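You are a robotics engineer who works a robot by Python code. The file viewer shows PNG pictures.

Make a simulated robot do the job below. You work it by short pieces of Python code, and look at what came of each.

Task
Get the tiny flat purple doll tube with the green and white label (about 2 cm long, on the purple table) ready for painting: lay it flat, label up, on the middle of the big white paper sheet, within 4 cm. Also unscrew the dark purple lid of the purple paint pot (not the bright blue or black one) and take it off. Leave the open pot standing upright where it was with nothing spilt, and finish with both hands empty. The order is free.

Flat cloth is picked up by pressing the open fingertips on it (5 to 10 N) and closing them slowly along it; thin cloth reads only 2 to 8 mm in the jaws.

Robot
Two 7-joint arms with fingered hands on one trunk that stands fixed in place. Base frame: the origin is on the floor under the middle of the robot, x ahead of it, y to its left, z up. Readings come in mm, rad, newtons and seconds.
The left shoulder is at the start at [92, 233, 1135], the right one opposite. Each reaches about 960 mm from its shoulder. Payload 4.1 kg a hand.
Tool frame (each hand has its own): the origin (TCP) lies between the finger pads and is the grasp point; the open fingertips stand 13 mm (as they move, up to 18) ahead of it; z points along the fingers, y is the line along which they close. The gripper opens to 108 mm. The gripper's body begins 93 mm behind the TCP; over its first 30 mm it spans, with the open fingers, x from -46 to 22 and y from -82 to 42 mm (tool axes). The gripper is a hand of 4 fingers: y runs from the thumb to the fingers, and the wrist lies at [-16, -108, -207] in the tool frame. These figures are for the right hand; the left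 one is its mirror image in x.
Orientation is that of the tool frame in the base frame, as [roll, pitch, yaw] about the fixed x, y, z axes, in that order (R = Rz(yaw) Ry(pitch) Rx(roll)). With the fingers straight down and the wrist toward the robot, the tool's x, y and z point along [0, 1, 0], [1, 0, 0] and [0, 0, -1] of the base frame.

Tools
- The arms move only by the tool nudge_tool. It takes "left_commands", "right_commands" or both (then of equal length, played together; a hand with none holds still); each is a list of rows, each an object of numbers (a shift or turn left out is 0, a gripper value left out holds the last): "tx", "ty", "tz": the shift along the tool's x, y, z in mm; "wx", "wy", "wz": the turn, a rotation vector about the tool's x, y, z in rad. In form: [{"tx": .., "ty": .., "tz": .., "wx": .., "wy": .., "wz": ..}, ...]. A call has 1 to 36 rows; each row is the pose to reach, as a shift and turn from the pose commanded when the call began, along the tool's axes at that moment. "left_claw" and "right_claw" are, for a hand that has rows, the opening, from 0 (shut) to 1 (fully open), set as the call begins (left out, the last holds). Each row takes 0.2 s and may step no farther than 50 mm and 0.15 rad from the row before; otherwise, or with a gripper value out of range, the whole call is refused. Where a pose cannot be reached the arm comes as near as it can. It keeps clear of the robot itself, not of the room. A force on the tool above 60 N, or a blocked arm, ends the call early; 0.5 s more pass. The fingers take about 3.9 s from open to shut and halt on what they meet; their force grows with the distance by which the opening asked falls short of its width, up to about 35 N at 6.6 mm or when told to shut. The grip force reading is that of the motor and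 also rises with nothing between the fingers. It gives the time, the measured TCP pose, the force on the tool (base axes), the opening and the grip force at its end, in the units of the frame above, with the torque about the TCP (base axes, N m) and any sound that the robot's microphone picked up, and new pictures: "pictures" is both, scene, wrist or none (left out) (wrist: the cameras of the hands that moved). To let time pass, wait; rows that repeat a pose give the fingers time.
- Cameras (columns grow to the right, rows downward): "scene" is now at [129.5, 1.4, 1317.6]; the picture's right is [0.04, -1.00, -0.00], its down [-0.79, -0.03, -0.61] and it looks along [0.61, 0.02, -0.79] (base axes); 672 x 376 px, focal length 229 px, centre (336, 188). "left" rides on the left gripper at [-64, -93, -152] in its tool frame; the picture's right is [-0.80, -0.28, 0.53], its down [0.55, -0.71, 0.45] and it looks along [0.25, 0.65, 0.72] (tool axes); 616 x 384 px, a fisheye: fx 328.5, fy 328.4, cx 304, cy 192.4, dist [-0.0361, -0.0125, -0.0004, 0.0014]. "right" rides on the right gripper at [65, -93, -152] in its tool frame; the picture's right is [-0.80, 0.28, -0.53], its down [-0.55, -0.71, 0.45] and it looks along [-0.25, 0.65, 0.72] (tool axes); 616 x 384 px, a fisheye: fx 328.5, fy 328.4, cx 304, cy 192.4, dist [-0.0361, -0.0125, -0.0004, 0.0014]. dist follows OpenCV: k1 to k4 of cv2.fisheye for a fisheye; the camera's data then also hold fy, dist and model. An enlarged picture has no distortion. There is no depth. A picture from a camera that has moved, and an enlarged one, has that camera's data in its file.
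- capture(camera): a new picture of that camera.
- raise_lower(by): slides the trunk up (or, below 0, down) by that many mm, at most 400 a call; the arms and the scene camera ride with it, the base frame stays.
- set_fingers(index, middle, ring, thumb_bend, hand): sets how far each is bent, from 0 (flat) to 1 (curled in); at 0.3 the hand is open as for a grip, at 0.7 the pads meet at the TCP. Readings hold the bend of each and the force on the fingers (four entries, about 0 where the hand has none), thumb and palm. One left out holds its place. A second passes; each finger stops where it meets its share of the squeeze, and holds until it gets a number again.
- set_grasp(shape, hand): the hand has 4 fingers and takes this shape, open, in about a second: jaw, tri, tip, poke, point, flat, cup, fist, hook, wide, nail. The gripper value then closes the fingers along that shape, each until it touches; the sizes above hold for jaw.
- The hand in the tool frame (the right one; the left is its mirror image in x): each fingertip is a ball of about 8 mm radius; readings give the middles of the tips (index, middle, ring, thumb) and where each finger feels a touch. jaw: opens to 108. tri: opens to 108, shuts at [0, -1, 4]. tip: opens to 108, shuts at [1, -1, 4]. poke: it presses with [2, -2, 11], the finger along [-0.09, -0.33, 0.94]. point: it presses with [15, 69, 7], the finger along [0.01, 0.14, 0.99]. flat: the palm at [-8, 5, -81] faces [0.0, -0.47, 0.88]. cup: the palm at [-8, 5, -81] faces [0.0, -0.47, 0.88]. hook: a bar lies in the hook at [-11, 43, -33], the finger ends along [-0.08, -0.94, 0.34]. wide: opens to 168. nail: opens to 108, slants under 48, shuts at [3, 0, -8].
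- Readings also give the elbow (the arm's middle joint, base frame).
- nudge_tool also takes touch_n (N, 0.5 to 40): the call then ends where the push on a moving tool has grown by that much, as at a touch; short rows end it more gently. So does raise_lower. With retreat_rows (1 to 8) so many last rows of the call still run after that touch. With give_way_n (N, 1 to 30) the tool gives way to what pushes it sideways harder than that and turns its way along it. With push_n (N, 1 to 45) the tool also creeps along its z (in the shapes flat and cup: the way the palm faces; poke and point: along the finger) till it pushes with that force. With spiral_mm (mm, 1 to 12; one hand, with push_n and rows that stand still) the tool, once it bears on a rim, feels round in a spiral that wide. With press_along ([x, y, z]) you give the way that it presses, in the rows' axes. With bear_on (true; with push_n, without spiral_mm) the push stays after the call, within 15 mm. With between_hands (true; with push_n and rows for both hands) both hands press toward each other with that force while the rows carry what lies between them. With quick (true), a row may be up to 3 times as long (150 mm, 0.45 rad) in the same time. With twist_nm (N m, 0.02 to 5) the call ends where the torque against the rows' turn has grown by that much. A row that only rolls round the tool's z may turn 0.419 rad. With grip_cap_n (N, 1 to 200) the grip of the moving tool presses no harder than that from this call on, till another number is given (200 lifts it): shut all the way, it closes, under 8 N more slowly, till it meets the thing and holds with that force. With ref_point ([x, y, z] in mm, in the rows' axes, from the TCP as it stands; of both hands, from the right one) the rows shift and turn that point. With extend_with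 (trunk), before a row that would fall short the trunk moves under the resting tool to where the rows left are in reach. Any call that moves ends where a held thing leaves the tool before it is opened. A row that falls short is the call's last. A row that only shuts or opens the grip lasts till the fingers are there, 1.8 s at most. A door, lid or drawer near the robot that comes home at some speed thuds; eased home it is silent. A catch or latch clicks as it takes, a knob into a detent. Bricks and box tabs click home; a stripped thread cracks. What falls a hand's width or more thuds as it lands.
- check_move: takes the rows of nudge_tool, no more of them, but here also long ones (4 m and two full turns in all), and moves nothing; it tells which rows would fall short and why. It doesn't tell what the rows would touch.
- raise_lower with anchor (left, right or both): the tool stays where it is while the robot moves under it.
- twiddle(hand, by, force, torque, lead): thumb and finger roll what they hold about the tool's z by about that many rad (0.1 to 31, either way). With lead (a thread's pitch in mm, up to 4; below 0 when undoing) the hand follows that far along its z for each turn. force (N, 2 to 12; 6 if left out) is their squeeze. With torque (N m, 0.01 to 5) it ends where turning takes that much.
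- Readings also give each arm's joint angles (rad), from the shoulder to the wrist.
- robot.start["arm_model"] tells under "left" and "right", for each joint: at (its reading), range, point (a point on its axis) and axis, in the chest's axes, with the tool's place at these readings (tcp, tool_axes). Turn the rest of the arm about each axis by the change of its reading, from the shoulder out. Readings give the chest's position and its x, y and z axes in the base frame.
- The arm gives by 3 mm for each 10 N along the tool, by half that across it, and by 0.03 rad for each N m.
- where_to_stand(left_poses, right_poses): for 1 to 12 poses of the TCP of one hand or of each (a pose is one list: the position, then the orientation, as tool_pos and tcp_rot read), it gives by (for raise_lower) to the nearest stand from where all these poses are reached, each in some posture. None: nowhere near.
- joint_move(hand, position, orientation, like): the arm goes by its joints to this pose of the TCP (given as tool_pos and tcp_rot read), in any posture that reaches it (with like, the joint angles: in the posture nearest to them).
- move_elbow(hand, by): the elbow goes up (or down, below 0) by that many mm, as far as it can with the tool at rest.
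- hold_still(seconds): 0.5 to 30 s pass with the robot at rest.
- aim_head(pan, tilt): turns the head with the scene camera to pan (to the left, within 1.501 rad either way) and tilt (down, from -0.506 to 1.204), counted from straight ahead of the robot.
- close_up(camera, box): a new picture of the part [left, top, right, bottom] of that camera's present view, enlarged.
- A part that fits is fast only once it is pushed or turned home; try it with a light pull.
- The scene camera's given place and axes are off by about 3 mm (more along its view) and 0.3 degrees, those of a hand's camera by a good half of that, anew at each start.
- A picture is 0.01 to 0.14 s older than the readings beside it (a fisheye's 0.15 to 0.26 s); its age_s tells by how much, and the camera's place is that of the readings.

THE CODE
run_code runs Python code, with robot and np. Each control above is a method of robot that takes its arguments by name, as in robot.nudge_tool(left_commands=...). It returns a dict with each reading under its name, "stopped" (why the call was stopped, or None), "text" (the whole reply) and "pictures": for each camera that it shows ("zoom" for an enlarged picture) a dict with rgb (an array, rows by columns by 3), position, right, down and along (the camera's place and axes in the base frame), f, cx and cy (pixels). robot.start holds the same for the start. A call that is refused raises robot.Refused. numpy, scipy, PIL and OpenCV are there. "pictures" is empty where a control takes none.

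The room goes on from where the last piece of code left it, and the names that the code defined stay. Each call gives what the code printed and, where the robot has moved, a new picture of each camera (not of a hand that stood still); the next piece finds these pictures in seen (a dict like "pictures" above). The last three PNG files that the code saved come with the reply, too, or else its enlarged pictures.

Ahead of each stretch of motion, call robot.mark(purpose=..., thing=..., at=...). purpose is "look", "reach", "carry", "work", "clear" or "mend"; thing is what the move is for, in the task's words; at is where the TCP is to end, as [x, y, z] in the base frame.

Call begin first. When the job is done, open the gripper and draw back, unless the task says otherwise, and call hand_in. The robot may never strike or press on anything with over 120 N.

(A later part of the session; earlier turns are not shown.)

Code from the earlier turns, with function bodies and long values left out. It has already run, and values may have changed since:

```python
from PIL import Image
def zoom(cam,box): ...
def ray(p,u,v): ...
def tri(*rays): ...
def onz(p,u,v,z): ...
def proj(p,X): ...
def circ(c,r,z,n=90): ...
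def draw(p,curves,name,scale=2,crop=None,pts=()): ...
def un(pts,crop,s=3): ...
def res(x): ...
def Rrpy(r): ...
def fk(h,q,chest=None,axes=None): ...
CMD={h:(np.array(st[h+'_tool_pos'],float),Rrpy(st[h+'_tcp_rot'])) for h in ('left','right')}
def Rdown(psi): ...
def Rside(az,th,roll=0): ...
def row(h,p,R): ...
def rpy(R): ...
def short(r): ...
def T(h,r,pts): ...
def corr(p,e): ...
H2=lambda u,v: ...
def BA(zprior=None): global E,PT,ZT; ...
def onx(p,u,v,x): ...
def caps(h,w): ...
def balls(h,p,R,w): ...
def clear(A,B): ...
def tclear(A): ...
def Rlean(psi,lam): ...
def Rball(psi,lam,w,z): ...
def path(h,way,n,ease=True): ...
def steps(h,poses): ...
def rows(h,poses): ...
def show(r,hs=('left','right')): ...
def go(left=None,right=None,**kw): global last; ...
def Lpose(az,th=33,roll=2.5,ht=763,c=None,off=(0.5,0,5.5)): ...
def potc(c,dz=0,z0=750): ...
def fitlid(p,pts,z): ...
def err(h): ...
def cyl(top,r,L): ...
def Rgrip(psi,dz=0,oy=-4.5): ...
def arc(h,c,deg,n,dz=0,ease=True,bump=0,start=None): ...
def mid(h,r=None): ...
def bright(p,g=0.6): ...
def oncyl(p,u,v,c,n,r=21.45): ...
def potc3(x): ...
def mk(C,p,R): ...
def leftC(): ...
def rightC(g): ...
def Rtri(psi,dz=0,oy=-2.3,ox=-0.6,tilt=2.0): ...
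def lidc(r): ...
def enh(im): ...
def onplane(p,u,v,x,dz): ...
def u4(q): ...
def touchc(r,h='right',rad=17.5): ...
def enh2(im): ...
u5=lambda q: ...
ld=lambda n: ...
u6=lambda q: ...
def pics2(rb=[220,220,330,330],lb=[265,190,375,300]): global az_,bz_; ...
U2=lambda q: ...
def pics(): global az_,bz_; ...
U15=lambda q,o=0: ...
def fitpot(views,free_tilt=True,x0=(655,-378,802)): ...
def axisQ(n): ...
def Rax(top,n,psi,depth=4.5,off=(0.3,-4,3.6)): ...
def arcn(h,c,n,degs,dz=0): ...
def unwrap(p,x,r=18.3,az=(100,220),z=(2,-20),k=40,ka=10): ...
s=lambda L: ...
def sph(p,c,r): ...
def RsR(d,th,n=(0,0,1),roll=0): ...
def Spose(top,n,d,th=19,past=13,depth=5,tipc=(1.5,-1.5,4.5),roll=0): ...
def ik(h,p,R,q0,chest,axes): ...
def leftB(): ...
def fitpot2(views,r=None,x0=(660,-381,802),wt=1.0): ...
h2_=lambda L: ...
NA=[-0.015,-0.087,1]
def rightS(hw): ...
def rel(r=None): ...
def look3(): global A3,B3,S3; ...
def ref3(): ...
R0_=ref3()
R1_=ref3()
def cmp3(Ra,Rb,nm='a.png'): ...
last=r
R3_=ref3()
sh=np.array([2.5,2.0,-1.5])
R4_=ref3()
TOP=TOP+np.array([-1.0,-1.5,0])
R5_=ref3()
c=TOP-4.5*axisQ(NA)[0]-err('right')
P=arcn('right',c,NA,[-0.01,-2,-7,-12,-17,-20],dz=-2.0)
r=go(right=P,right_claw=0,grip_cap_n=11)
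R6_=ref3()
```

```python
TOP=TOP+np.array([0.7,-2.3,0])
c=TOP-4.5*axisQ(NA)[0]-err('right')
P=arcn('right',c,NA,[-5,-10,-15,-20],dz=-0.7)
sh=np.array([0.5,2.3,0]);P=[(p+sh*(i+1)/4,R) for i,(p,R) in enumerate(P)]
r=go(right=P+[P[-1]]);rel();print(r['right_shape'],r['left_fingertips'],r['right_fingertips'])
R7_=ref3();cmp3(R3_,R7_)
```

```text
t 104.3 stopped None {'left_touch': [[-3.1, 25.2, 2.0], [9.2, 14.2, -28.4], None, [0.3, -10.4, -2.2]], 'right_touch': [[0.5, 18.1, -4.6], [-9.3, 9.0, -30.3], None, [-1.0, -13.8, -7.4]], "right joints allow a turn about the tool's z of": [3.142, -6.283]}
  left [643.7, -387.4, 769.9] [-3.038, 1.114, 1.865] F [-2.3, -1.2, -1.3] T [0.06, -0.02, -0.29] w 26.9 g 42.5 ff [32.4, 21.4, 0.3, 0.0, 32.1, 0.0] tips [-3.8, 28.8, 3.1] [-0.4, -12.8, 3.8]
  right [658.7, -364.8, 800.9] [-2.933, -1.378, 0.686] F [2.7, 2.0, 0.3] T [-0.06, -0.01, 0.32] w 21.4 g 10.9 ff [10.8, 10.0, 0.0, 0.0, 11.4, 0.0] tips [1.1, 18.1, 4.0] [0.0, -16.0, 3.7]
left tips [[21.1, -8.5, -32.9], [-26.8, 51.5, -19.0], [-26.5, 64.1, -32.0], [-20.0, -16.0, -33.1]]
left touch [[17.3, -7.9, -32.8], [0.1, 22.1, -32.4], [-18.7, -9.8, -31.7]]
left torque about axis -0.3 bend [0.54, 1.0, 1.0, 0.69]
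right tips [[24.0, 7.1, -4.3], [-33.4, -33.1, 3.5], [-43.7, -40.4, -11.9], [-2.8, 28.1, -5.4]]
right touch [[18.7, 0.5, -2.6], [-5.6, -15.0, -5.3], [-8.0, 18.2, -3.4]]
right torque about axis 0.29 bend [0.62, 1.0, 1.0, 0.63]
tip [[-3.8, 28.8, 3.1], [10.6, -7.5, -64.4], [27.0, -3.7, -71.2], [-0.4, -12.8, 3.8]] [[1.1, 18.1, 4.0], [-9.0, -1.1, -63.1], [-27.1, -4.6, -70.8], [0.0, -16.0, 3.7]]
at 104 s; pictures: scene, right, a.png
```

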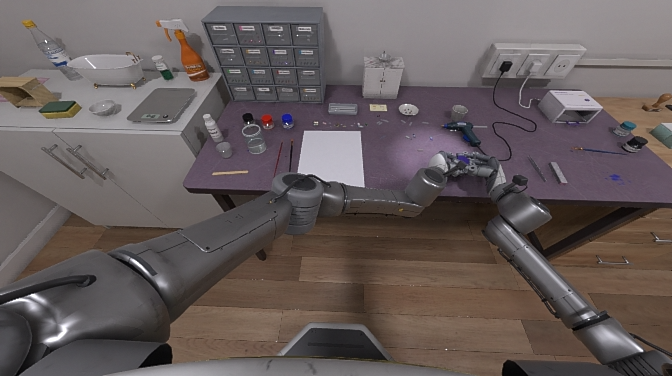

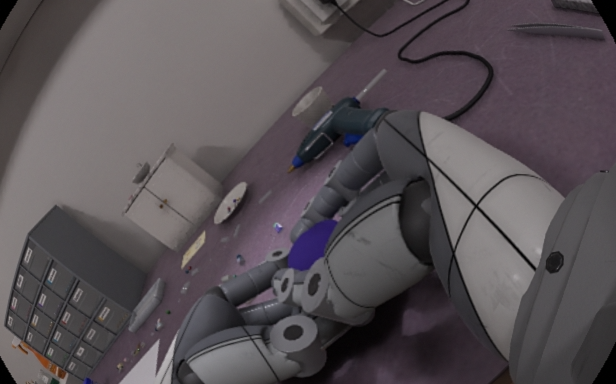

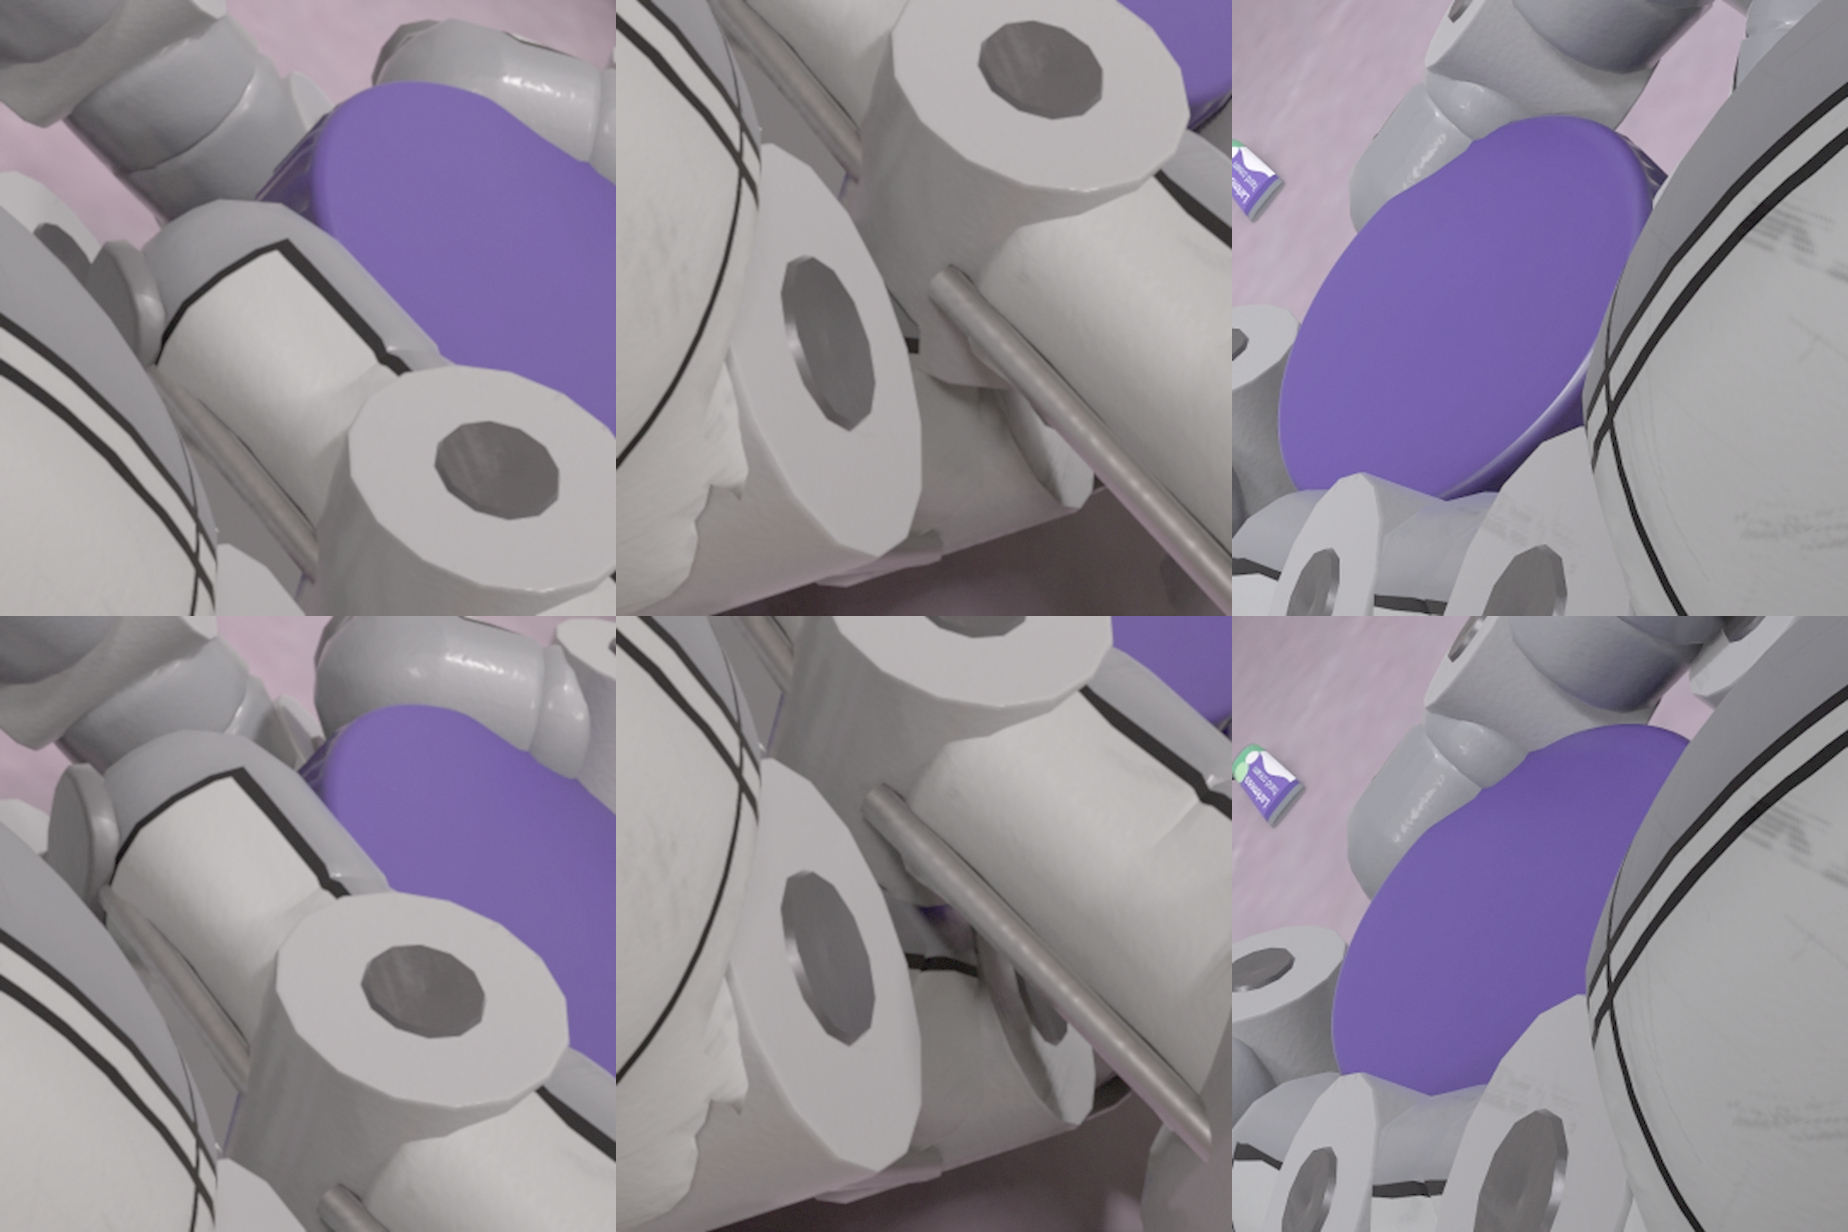

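```python
robot.mark(purpose='work',thing='dark purple lid of the purple paint pot',at=[float(v) for v in last['right_tool_pos']])
r=go(right=[CMD['right']]*2,right_claw=0,grip_cap_n=200);TOP=TOP+np.array([-0.4,2.0,-0.5]);rel();print(r['right_shape'],r['left_fingertips'],r['right_fingertips'])
R8_=ref3();cmp3(R7_,R8_)
```

```text
t 105.2 stopped None {'left_mean force': [-2.65, -2.07, -1.02], 'left_touch': [[-2.7, 26.6, 1.4], [9.8, 14.7, -29.1], None, [0.5, -10.5, -1.9]], 'right_mean force': [2.7, 2.16, 0.33], 'right_touch': [[0.5, 17.3, -4.2], [-8.8, 8.6, -31.7], None, [0.2, -14.2, -9.9]], "right joints allow a turn about the tool's z of": [3.142, -6.283]}
  left [643.3, -387.8, 770.3] [-3.042, 1.118, 1.861] F [-2.1, -2.7, -0.2] T [0.13, -0.09, -0.23] w 26.9 g 42.5 ff [31.6, 20.0, 0.0, 0.0, 32.7, 0.1] tips [-3.8, 28.8, 3.1] [-0.4, -12.8, 3.8]
  right [658.5, -364.7, 801.0] [-2.935, -1.377, 0.688] F [3.7, 3.7, -0.8] T [0.02, 0.03, 0.25] w 19.9 g 35.6 ff [34.3, 32.8, 0.0, 0.1, 40.2, 0.0] tips [1.6, 16.0, 2.8] [0.6, -14.8, 2.1]
left tips [[21.1, -10.8, -31.7], [-27.4, 51.4, -18.7], [-26.5, 61.8, -31.2], [-20.0, -18.3, -32.0]]
left touch [[18.5, -9.3, -31.9], [0.4, 20.7, -31.7], [-18.7, -12.3, -30.9]]
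left torque about axis -0.23 bend [0.54, 1.0, 1.0, 0.69]
right tips [[21.9, 5.8, -2.7], [-33.6, -36.3, 5.0], [-43.0, -43.2, -10.2], [-2.6, 24.5, -3.6]]
right touch [[18.5, -0.5, -1.9], [-6.5, -17.5, -3.7], [-9.5, 15.0, -0.8]]
right torque about axis 0.22 bend [0.65, 1.0, 1.0, 0.64]
tip [[-3.8, 28.8, 3.1], [12.0, -7.5, -66.3], [27.0, -3.7, -71.2], [-0.4, -12.8, 3.8]] [[1.6, 16.0, 2.8], [-8.7, -0.6, -64.5], [-26.3, -3.6, -71.4], [0.6, -14.8, 2.1]]
at 105 s; pictures: scene, a.png
```

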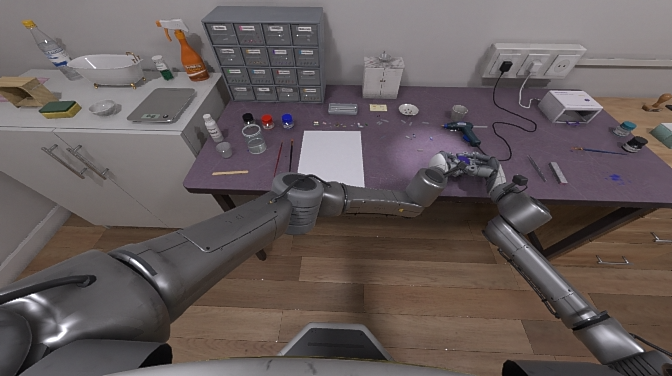

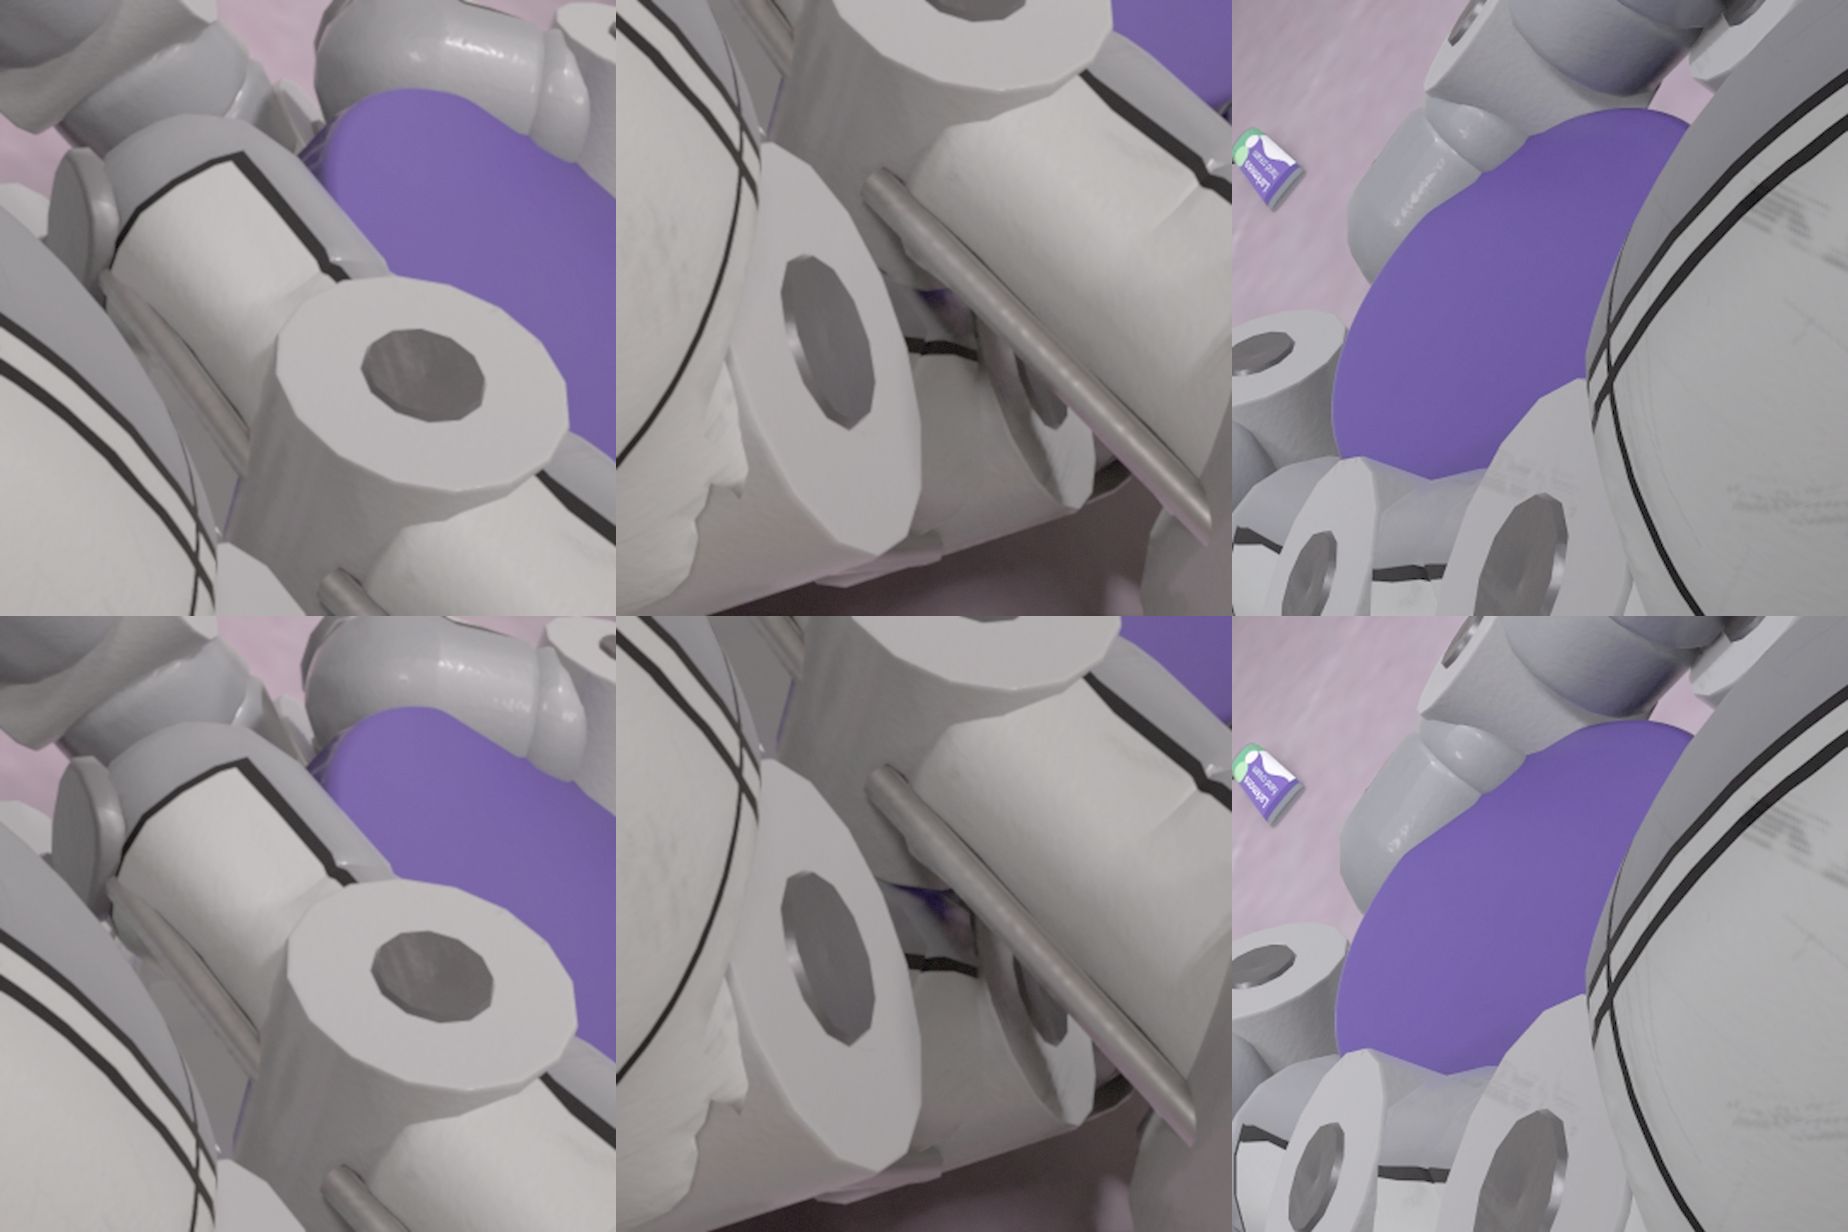

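```python
c=TOP-4.5*axisQ(NA)[0]-err('right')
P=arcn('right',c,NA,[8,16,24,32,40],dz=-3.0)
r=go(right=P+[P[-1]]);rel();print(r['right_shape'],r['left_fingertips'],r['right_fingertips'])
R9_=ref3();cmp3(R5_,R9_)
```

```text
t 106.9 stopped None {'left_touch': [[-1.8, 26.4, -0.4], [9.0, 15.3, -28.0], [38.7, 18.2, -34.3], [0.5, -10.2, -1.1]], 'right_touch': [[1.2, 16.4, -4.0], [-9.7, 12.2, -31.2], None, [-0.1, -13.7, -8.6]], "right joints allow a turn about the tool's z of": [0.524, -0.873]}
  left [644.9, -386.7, 769.6] [-3.039, 1.115, 1.891] F [-0.1, -2.1, -6.1] T [0.02, -0.06, 0.57] w 26.9 g 44.4 ff [26.6, 26.1, 1.1, 0.0, 36.1, 0.0] tips [-2.8, 29.1, 4.0] [-0.4, -12.8, 3.8]
  right [648.3, -363.7, 798.5] [3.041, -1.391, 1.654] F [-0.2, 3.5, 7.0] T [0.02, 0.04, -0.56] w 18.3 g 34.7 ff [31.2, 31.6, 0.0, 0.1, 42.7, 0.0] tips [1.5, 15.9, 3.3] [-0.3, -14.7, 2.9]
left tips [[22.9, -9.4, -33.9], [-29.3, 53.2, -17.8], [-26.9, 62.3, -31.7], [-18.2, -17.6, -32.8]]
left touch [[19.4, -5.6, -33.0], [2.0, 20.8, -32.2], [-0.8, 37.3, -57.7], [-16.7, -12.3, -32.0]]
left torque about axis 0.59 bend [0.55, 1.0, 1.0, 0.69]
right tips [[13.3, 17.6, -5.4], [-6.1, -53.3, 3.1], [-7.4, -61.5, -12.6], [-17.3, 17.2, -7.1]]
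right touch [[13.7, 10.4, -3.7], [9.0, -18.6, -7.1], [-16.5, 6.1, -3.9]]
right torque about axis -0.57 bend [0.65, 1.0, 1.0, 0.64]
tip [[-2.8, 29.1, 4.0], [11.4, -9.1, -68.4], [27.0, -3.7, -71.2], [-0.4, -12.8, 3.8]] [[1.5, 15.9, 3.3], [-9.0, -2.4, -67.6], [-26.3, -3.6, -71.4], [-0.3, -14.7, 2.9]]
at 107 s; pictures: scene, right, a.png
```

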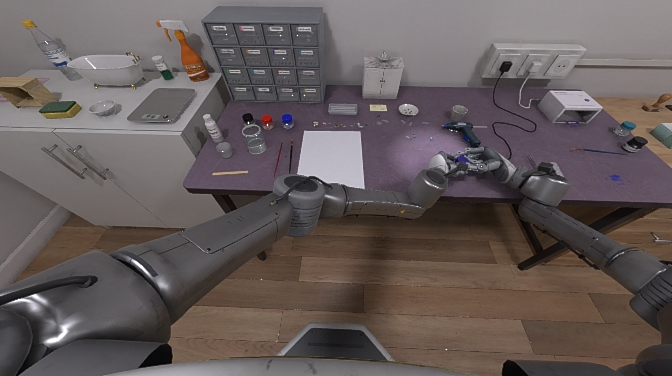

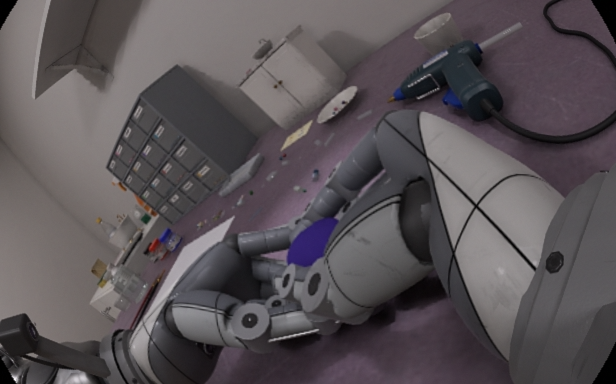

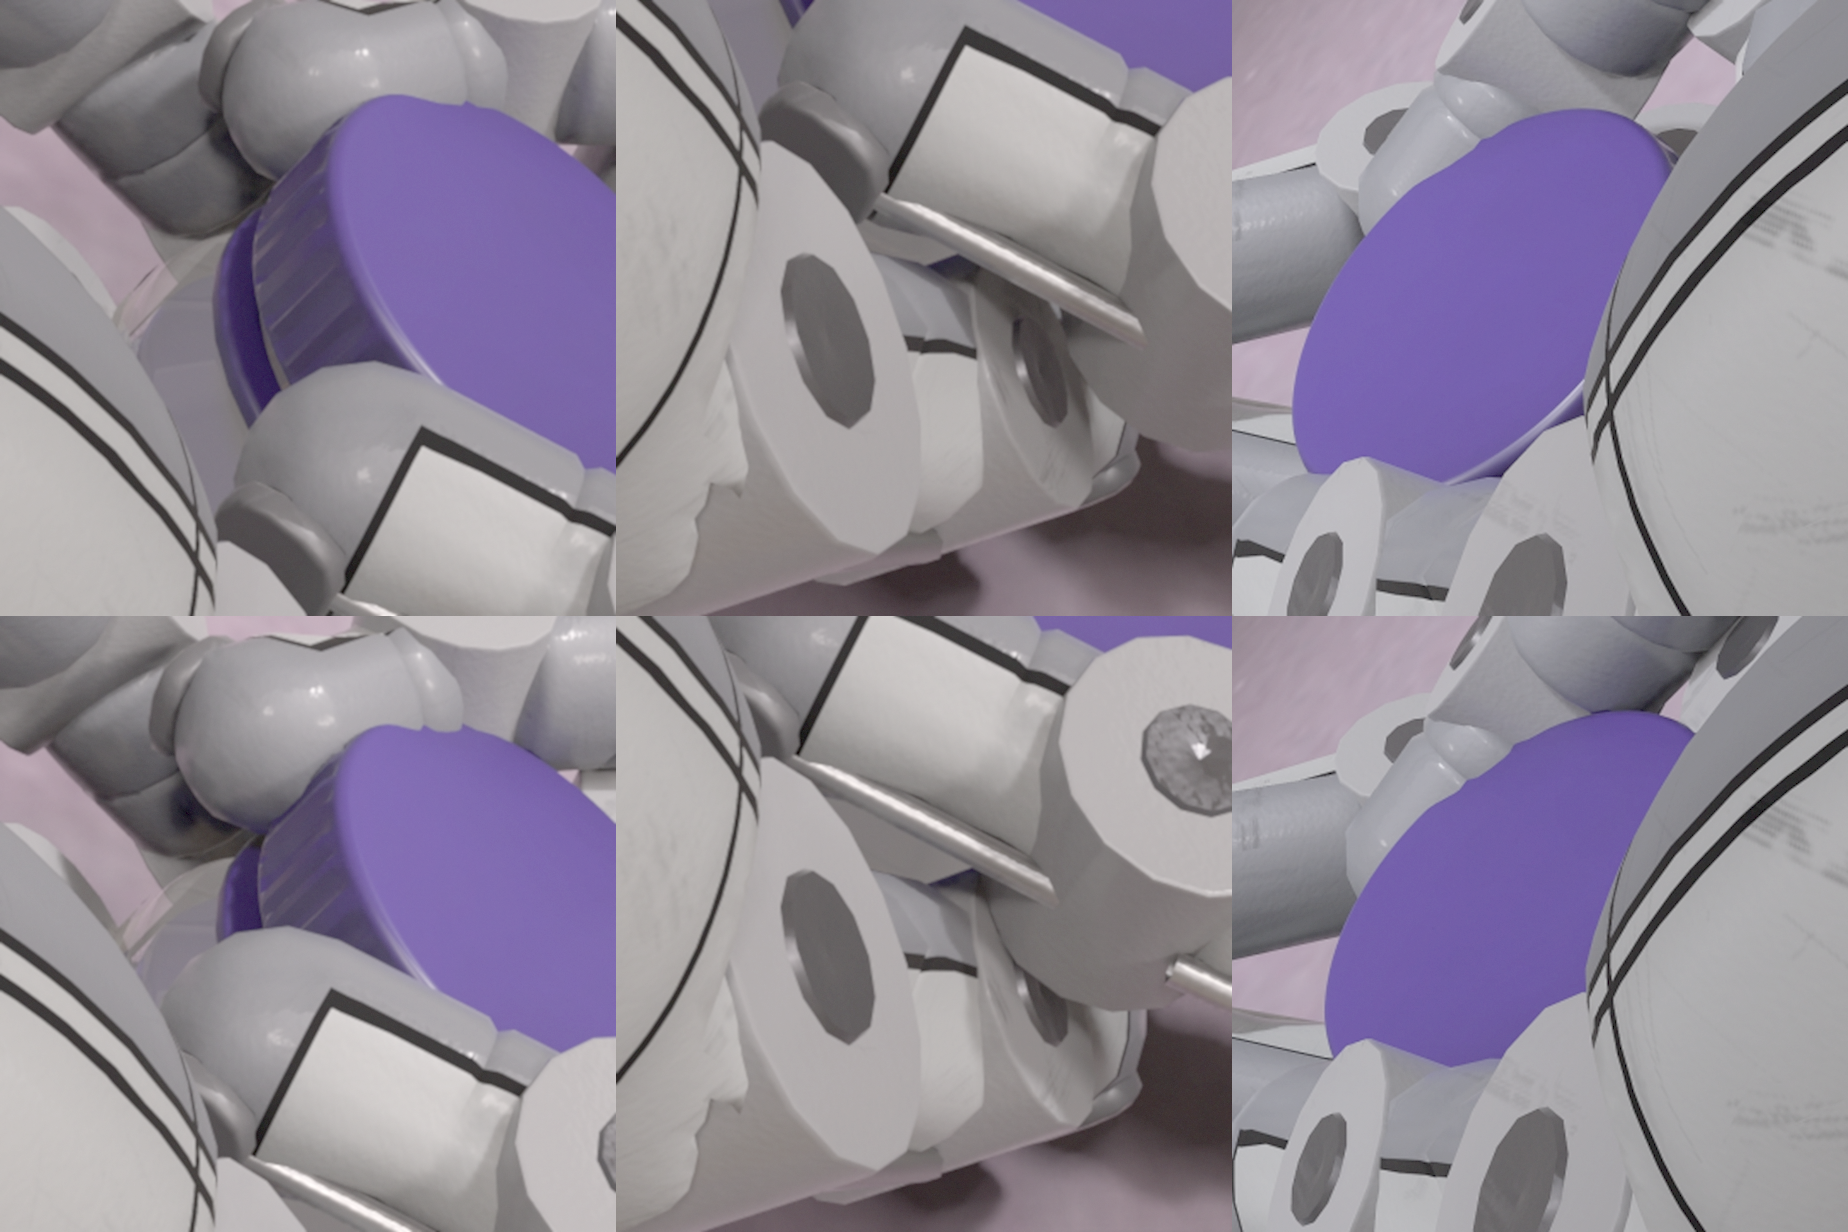

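```python
def avgz(cam,box,n=3):
    ps=[zoom(cam,box) for _ in range(n)];q=corr(ps[-1],E[cam]);q=dict(q);q['rgb']=np.mean([p['rgb'].astype(np.float32) for p in ps],0);return q
TOP=TOP+np.array([0.2,-2.0,-0.5])
seq=[avgz('left',[270,185,334,249])];seqr=[avgz('right',[285,215,349,279])]
for i in range(3):
    c=TOP-4.5*axisQ(NA)[0]-err('right')
    r=go(right=arcn('right',c,NA,[3.2,3.2],dz=0.6));rel()
    seq.append(avgz('left',[270,185,334,249]));seqr.append(avgz('right',[285,215,349,279]))
Image.fromarray(np.hstack([enh2(q['rgb'][100:440,150:380]) for q in seq])).resize((1840,680),Image.BICUBIC).save('b.png')
```

```text
t 107.8 stopped stopped in row 2 (right hand): the arm was blocked (hand on something outside); the commanded pose is now the measured one {'left_touch': [[-1.9, 27.0, -1.1], [9.7, 17.1, -27.5], [39.3, 18.5, -35.8], [0.5, -9.4, 0.4]], 'right_touch': [[1.0, 16.2, -3.4], [-7.3, 12.9, -31.1], None, [0.2, -14.1, -8.1]], "right joints allow a turn about the tool's z of": [0.524, -0.698], 'the right wrist leant on something, up to 17 N': '', 'stops so far': 1, 'stopped in row 2 (right hand)': 'the arm was blocked (hand on something outside); the commanded pose is now the measured one'}
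  left [645.2, -386.8, 769.5] [-3.036, 1.115, 1.9] F [2.1, -1.0, -1.1] T [0.1, -0.03, 0.31] w 26.9 g 44.9 ff [29.4, 25.9, 1.1, 0.1, 33.8, 0.0] tips [-2.8, 29.1, 4.0] [-0.4, -12.8, 3.8]
  right [649.2, -363.0, 798.7] [3.054, -1.395, 1.662] F [-0.4, 1.1, 1.9] T [-0.03, 0.08, -0.35] w 18.7 g 35.0 ff [31.9, 31.8, 0.0, 0.0, 42.4, 0.1] tips [1.5, 15.9, 3.3] [-0.3, -14.7, 2.9]
left tips [[23.0, -7.3, -33.7], [-29.2, 53.2, -17.8], [-27.2, 64.1, -31.5], [-18.1, -15.8, -32.5]]
left touch [[19.9, -2.8, -32.5], [3.7, 23.0, -32.9], [-1.1, 40.9, -57.5], [-15.5, -11.6, -32.4]]
left torque about axis 0.34 bend [0.54, 1.0, 1.0, 0.69]
right tips [[13.9, 20.6, -5.0], [-4.0, -49.8, 3.1], [-5.1, -58.8, -12.5], [-16.7, 19.6, -6.6]]
right touch [[14.2, 14.0, -3.7], [11.1, -14.9, -4.6], [-16.0, 9.1, -3.3]]
right torque about axis -0.35 bend [0.65, 1.0, 1.0, 0.64]
t 108.6 stopped stopped in row 2 (right hand): the arm was blocked (hand on something outside); the commanded pose is now the measured one {'left_touch': [[-1.9, 26.7, 0.2], [7.6, 17.1, -27.9], [38.8, 18.8, -35.1], [0.8, -9.9, 0.4]], 'right_touch': [[0.4, 16.3, -4.3], [-8.0, 11.4, -30.7], None, [-0.5, -14.0, -8.0]], "right joints allow a turn about the tool's z of": [0.524, -0.698], 'the right wrist leant on something, up to 16 N': '', 'stops so far': 2, 'stopped in row 2 (right hand)': 'the arm was blocked (hand on something outside); the commanded pose is now the measured one'}
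  left [645.0, -386.7, 769.2] [-3.039, 1.111, 1.91] F [0.8, -0.6, 0.3] T [0.05, 0.02, 0.25] w 26.9 g 45.0 ff [29.7, 25.9, 1.6, 0.0, 33.7, 0.0] tips [-2.8, 29.1, 4.0] [-0.4, -12.8, 3.8]
  right [648.8, -362.8, 798.5] [3.062, -1.396, 1.66] F [-1.3, 0.2, 1.2] T [0.01, 0.01, -0.28] w 18.5 g 34.5 ff [31.7, 31.9, 0.1, 0.0, 41.6, 0.1] tips [1.5, 15.9, 3.3] [-0.3, -14.7, 2.9]
left tips [[22.8, -6.8, -34.1], [-30.2, 52.9, -17.8], [-28.3, 63.9, -31.4], [-18.2, -15.8, -32.8]]
left touch [[19.6, -3.6, -33.3], [3.3, 22.9, -31.0], [-1.5, 40.4, -57.4], [-16.2, -11.6, -32.9]]
left torque about axis 0.26 bend [0.54, 1.0, 1.0, 0.69]
right tips [[13.5, 20.9, -5.2], [-4.0, -49.6, 2.8], [-5.1, -58.6, -12.8], [-17.1, 19.7, -6.8]]
right touch [[14.0, 13.3, -4.3], [9.4, -14.4, -5.6], [-16.3, 9.1, -4.2]]
right torque about axis -0.26 bend [0.65, 1.0, 1.0, 0.64]
t 109.4 stopped stopped in row 2 (right hand): the arm was blocked (hand on something outside); the commanded pose is now the measured one {'left_touch': [[-1.9, 26.6, -0.2], [7.5, 16.5, -28.0], [38.0, 18.5, -35.2], [-1.2, -10.3, -0.2]], 'right_touch': [[1.1, 16.7, -4.6], [-8.0, 12.3, -32.3], None, [-0.6, -13.8, -7.9]], "right joints allow a turn about the tool's z of": [0.524, -0.698], 'the right wrist leant on something, up to 16 N': '', 'stops so far': 3, 'stopped in row 2 (right hand)': 'the arm was blocked (hand on something outside); the commanded pose is now the measured one'}
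  left [645.0, -386.3, 769.2] [-3.046, 1.108, 1.909] F [0.3, -0.3, 1.5] T [0.07, -0.05, 0.27] w 26.9 g 45.0 ff [29.3, 25.7, 2.0, 0.0, 33.8, 0.0] tips [-2.8, 29.1, 4.0] [-0.4, -12.8, 3.8]
  right [648.3, -362.0, 797.4] [3.076, -1.398, 1.65] F [-0.4, 0.3, 1.3] T [-0.03, 0.05, -0.28] w 18.4 g 34.6 ff [30.1, 31.9, 0.0, 0.0, 41.3, 0.0] tips [1.5, 15.9, 3.3] [0.1, -13.9, 1.8]
left tips [[22.8, -6.3, -34.0], [-30.5, 53.2, -17.7], [-28.7, 64.1, -31.2], [-18.1, -15.5, -32.9]]
left touch [[19.4, -2.8, -33.1], [2.6, 23.2, -30.7], [-1.9, 40.7, -56.5], [-16.4, -11.5, -30.9]]
left torque about axis 0.28 bend [0.55, 1.0, 1.0, 0.69]
right tips [[13.0, 21.7, -6.4], [-4.3, -48.9, 1.6], [-5.4, -57.9, -14.1], [-16.8, 19.4, -7.2]]
right touch [[13.9, 13.9, -4.8], [9.9, -15.2, -6.5], [-16.6, 9.9, -5.4]]
right torque about axis -0.28 bend [0.65, 1.0, 1.0, 0.64]
at 109 s; pictures: scene, b.png
```

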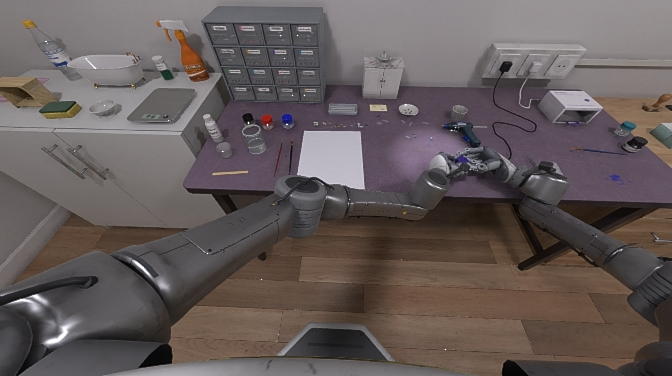

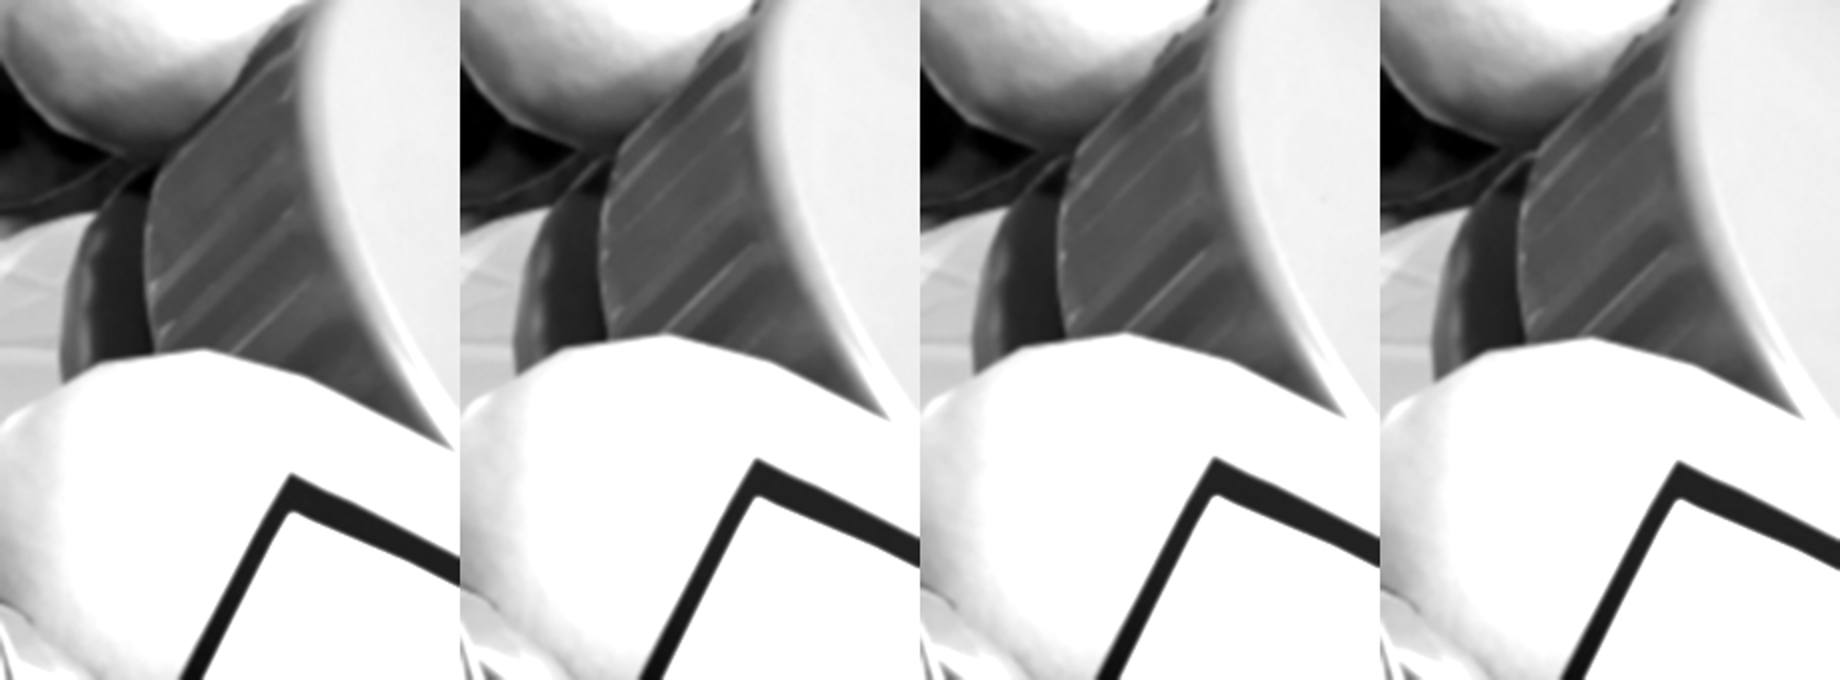

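```python
print(r['text'][:900])
Z=corr(zoom('scene',[470,125,620,225]),E['scene']);Image.fromarray(bright(Z)['rgb']).resize((1344,896),Image.BICUBIC).save('a.png')
s0=robot.start['pictures']['scene']['rgb'];Image.fromarray(s0[100:240,440:660]).resize((1320,840),Image.BICUBIC).save('b.png')
print(fk('right',np.array(last['right_joint angles']),last['chest position'],last['chest axes'])[2].round(),last['right_joint angles'])
print(CMD['right'][0],Rrpy(last['right_tcp_rot']).round(3))
```

```text
t: 109.4
left_tool_pos: [645.0, -386.3, 769.2]
left_tcp_rot: [-3.046, 1.108, 1.909]
left_contact_force: [0.3, -0.3, 1.5]
left_torque: [0.07, -0.05, 0.27]
left_width: 26.9
left_gripper_force: 45.0
left_shape: fingers
left_bend: [0.55, 1.0, 1.0, 0.69]
left_finger forces: [29.3, 25.7, 2.0, 0.0, 33.8, 0.0]
left_fingertips: [[-2.8, 29.1, 4.0], [11.0, -9.2, -66.6], [27.0, -3.7, -71.2], [-0.4, -12.8, 3.8]]
left_touch: [[-1.9, 26.6, -0.2], [7.5, 16.5, -28.0], [38.0, 18.5, -35.2], [-1.2, -10.3, -0.2]]
left_joint angles: [1.11, -0.173, -1.543, 0.88, -0.243, -0.665, 3.0]
left_elbow: [380.5, 83.8, 926.9]
right_tool_pos: [648.3, -362.0, 797.4]
right_tcp_rot: [3.076, -1.398, 1.65]
right_contact_force: [-0.4, 0.3, 1.3]
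right_torque: [-0.03, 0.05, -0.28]
right_width: 18.4
right_gripper_force: 34.6
right_shape: tip
right_bend: [0.65, 1.0, 1.0, 0.64]
right_finger forces: [30.1, 31.9, 0.0, 0.0, 41.3, 0.0]

[[  71. -168. 1112.]
 [  80. -241. 1114.]
 [ 114. -337. 1061.]
 [ 222. -546.  930.]
 [ 312. -570.  871.]
 [ 540. -571.  820.]
 [ 573. -527.  813.]] [0.419, 1.028, -0.803, 1.122, -0.075, 0.89, 2.491]
[ 648.3 -362.   797.4] [[-0.014  1.    -0.012]
 [ 0.171  0.015  0.985]
 [ 0.985  0.011 -0.172]]
at 109 s; pictures: a.png, b.png
```

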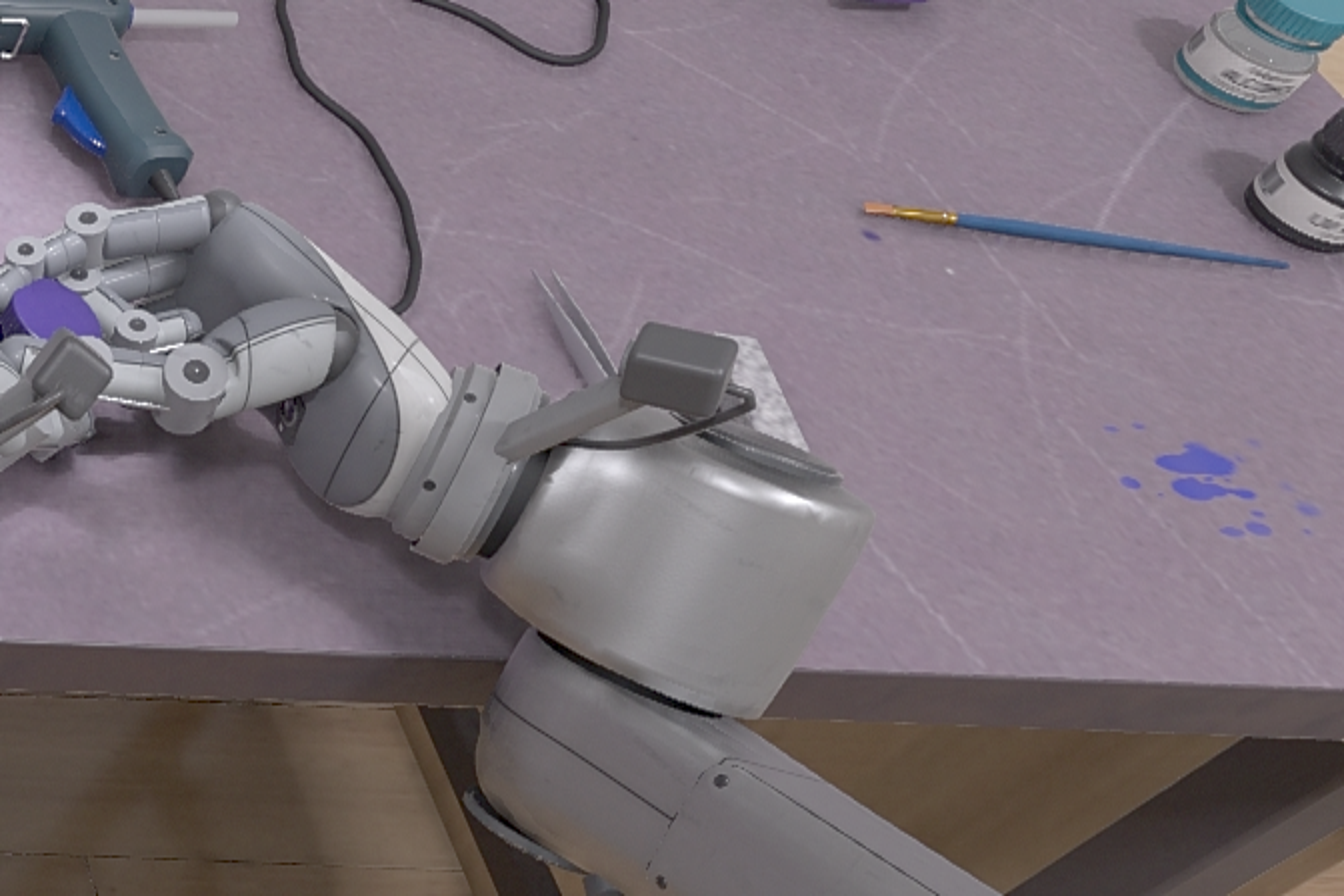

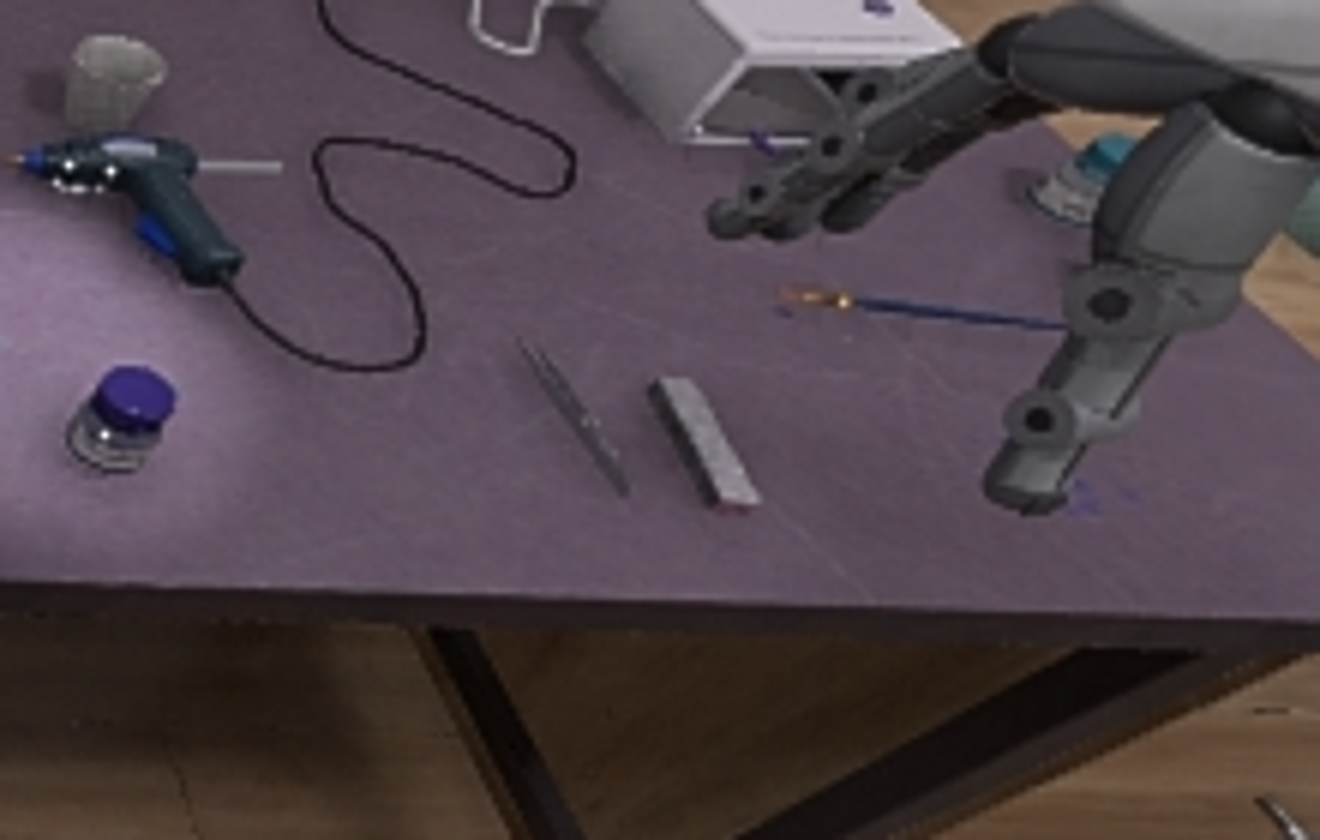

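```python
Z1=avgz('scene',[445,150,477,176]);Z2=avgz('left',[280,235,344,299]);Z3=avgz('right',[265,285,345,365])
b_=lambda q,g=0.5:(255*(np.clip(q['rgb'],0,255)/255.)**g).astype(np.uint8)
Image.fromarray(b_(Z1,0.6)).resize((1344,752),Image.BICUBIC).save('a.png')
Image.fromarray(np.hstack([b_(Z2),b_(Z3)])).resize((1848,924),Image.BICUBIC).save('b.png')
Image.fromarray(np.vstack([np.hstack([enh(q[1]['rgb'][150:330,200:430]) for q in row_]) for row_ in ((R0_,R1_,R4_),(R5_,R6_,R9_))])).resize((1840,960),Image.BICUBIC).save('c.png')
```

```text
at 109 s; pictures: a.png, b.png, c.png
```

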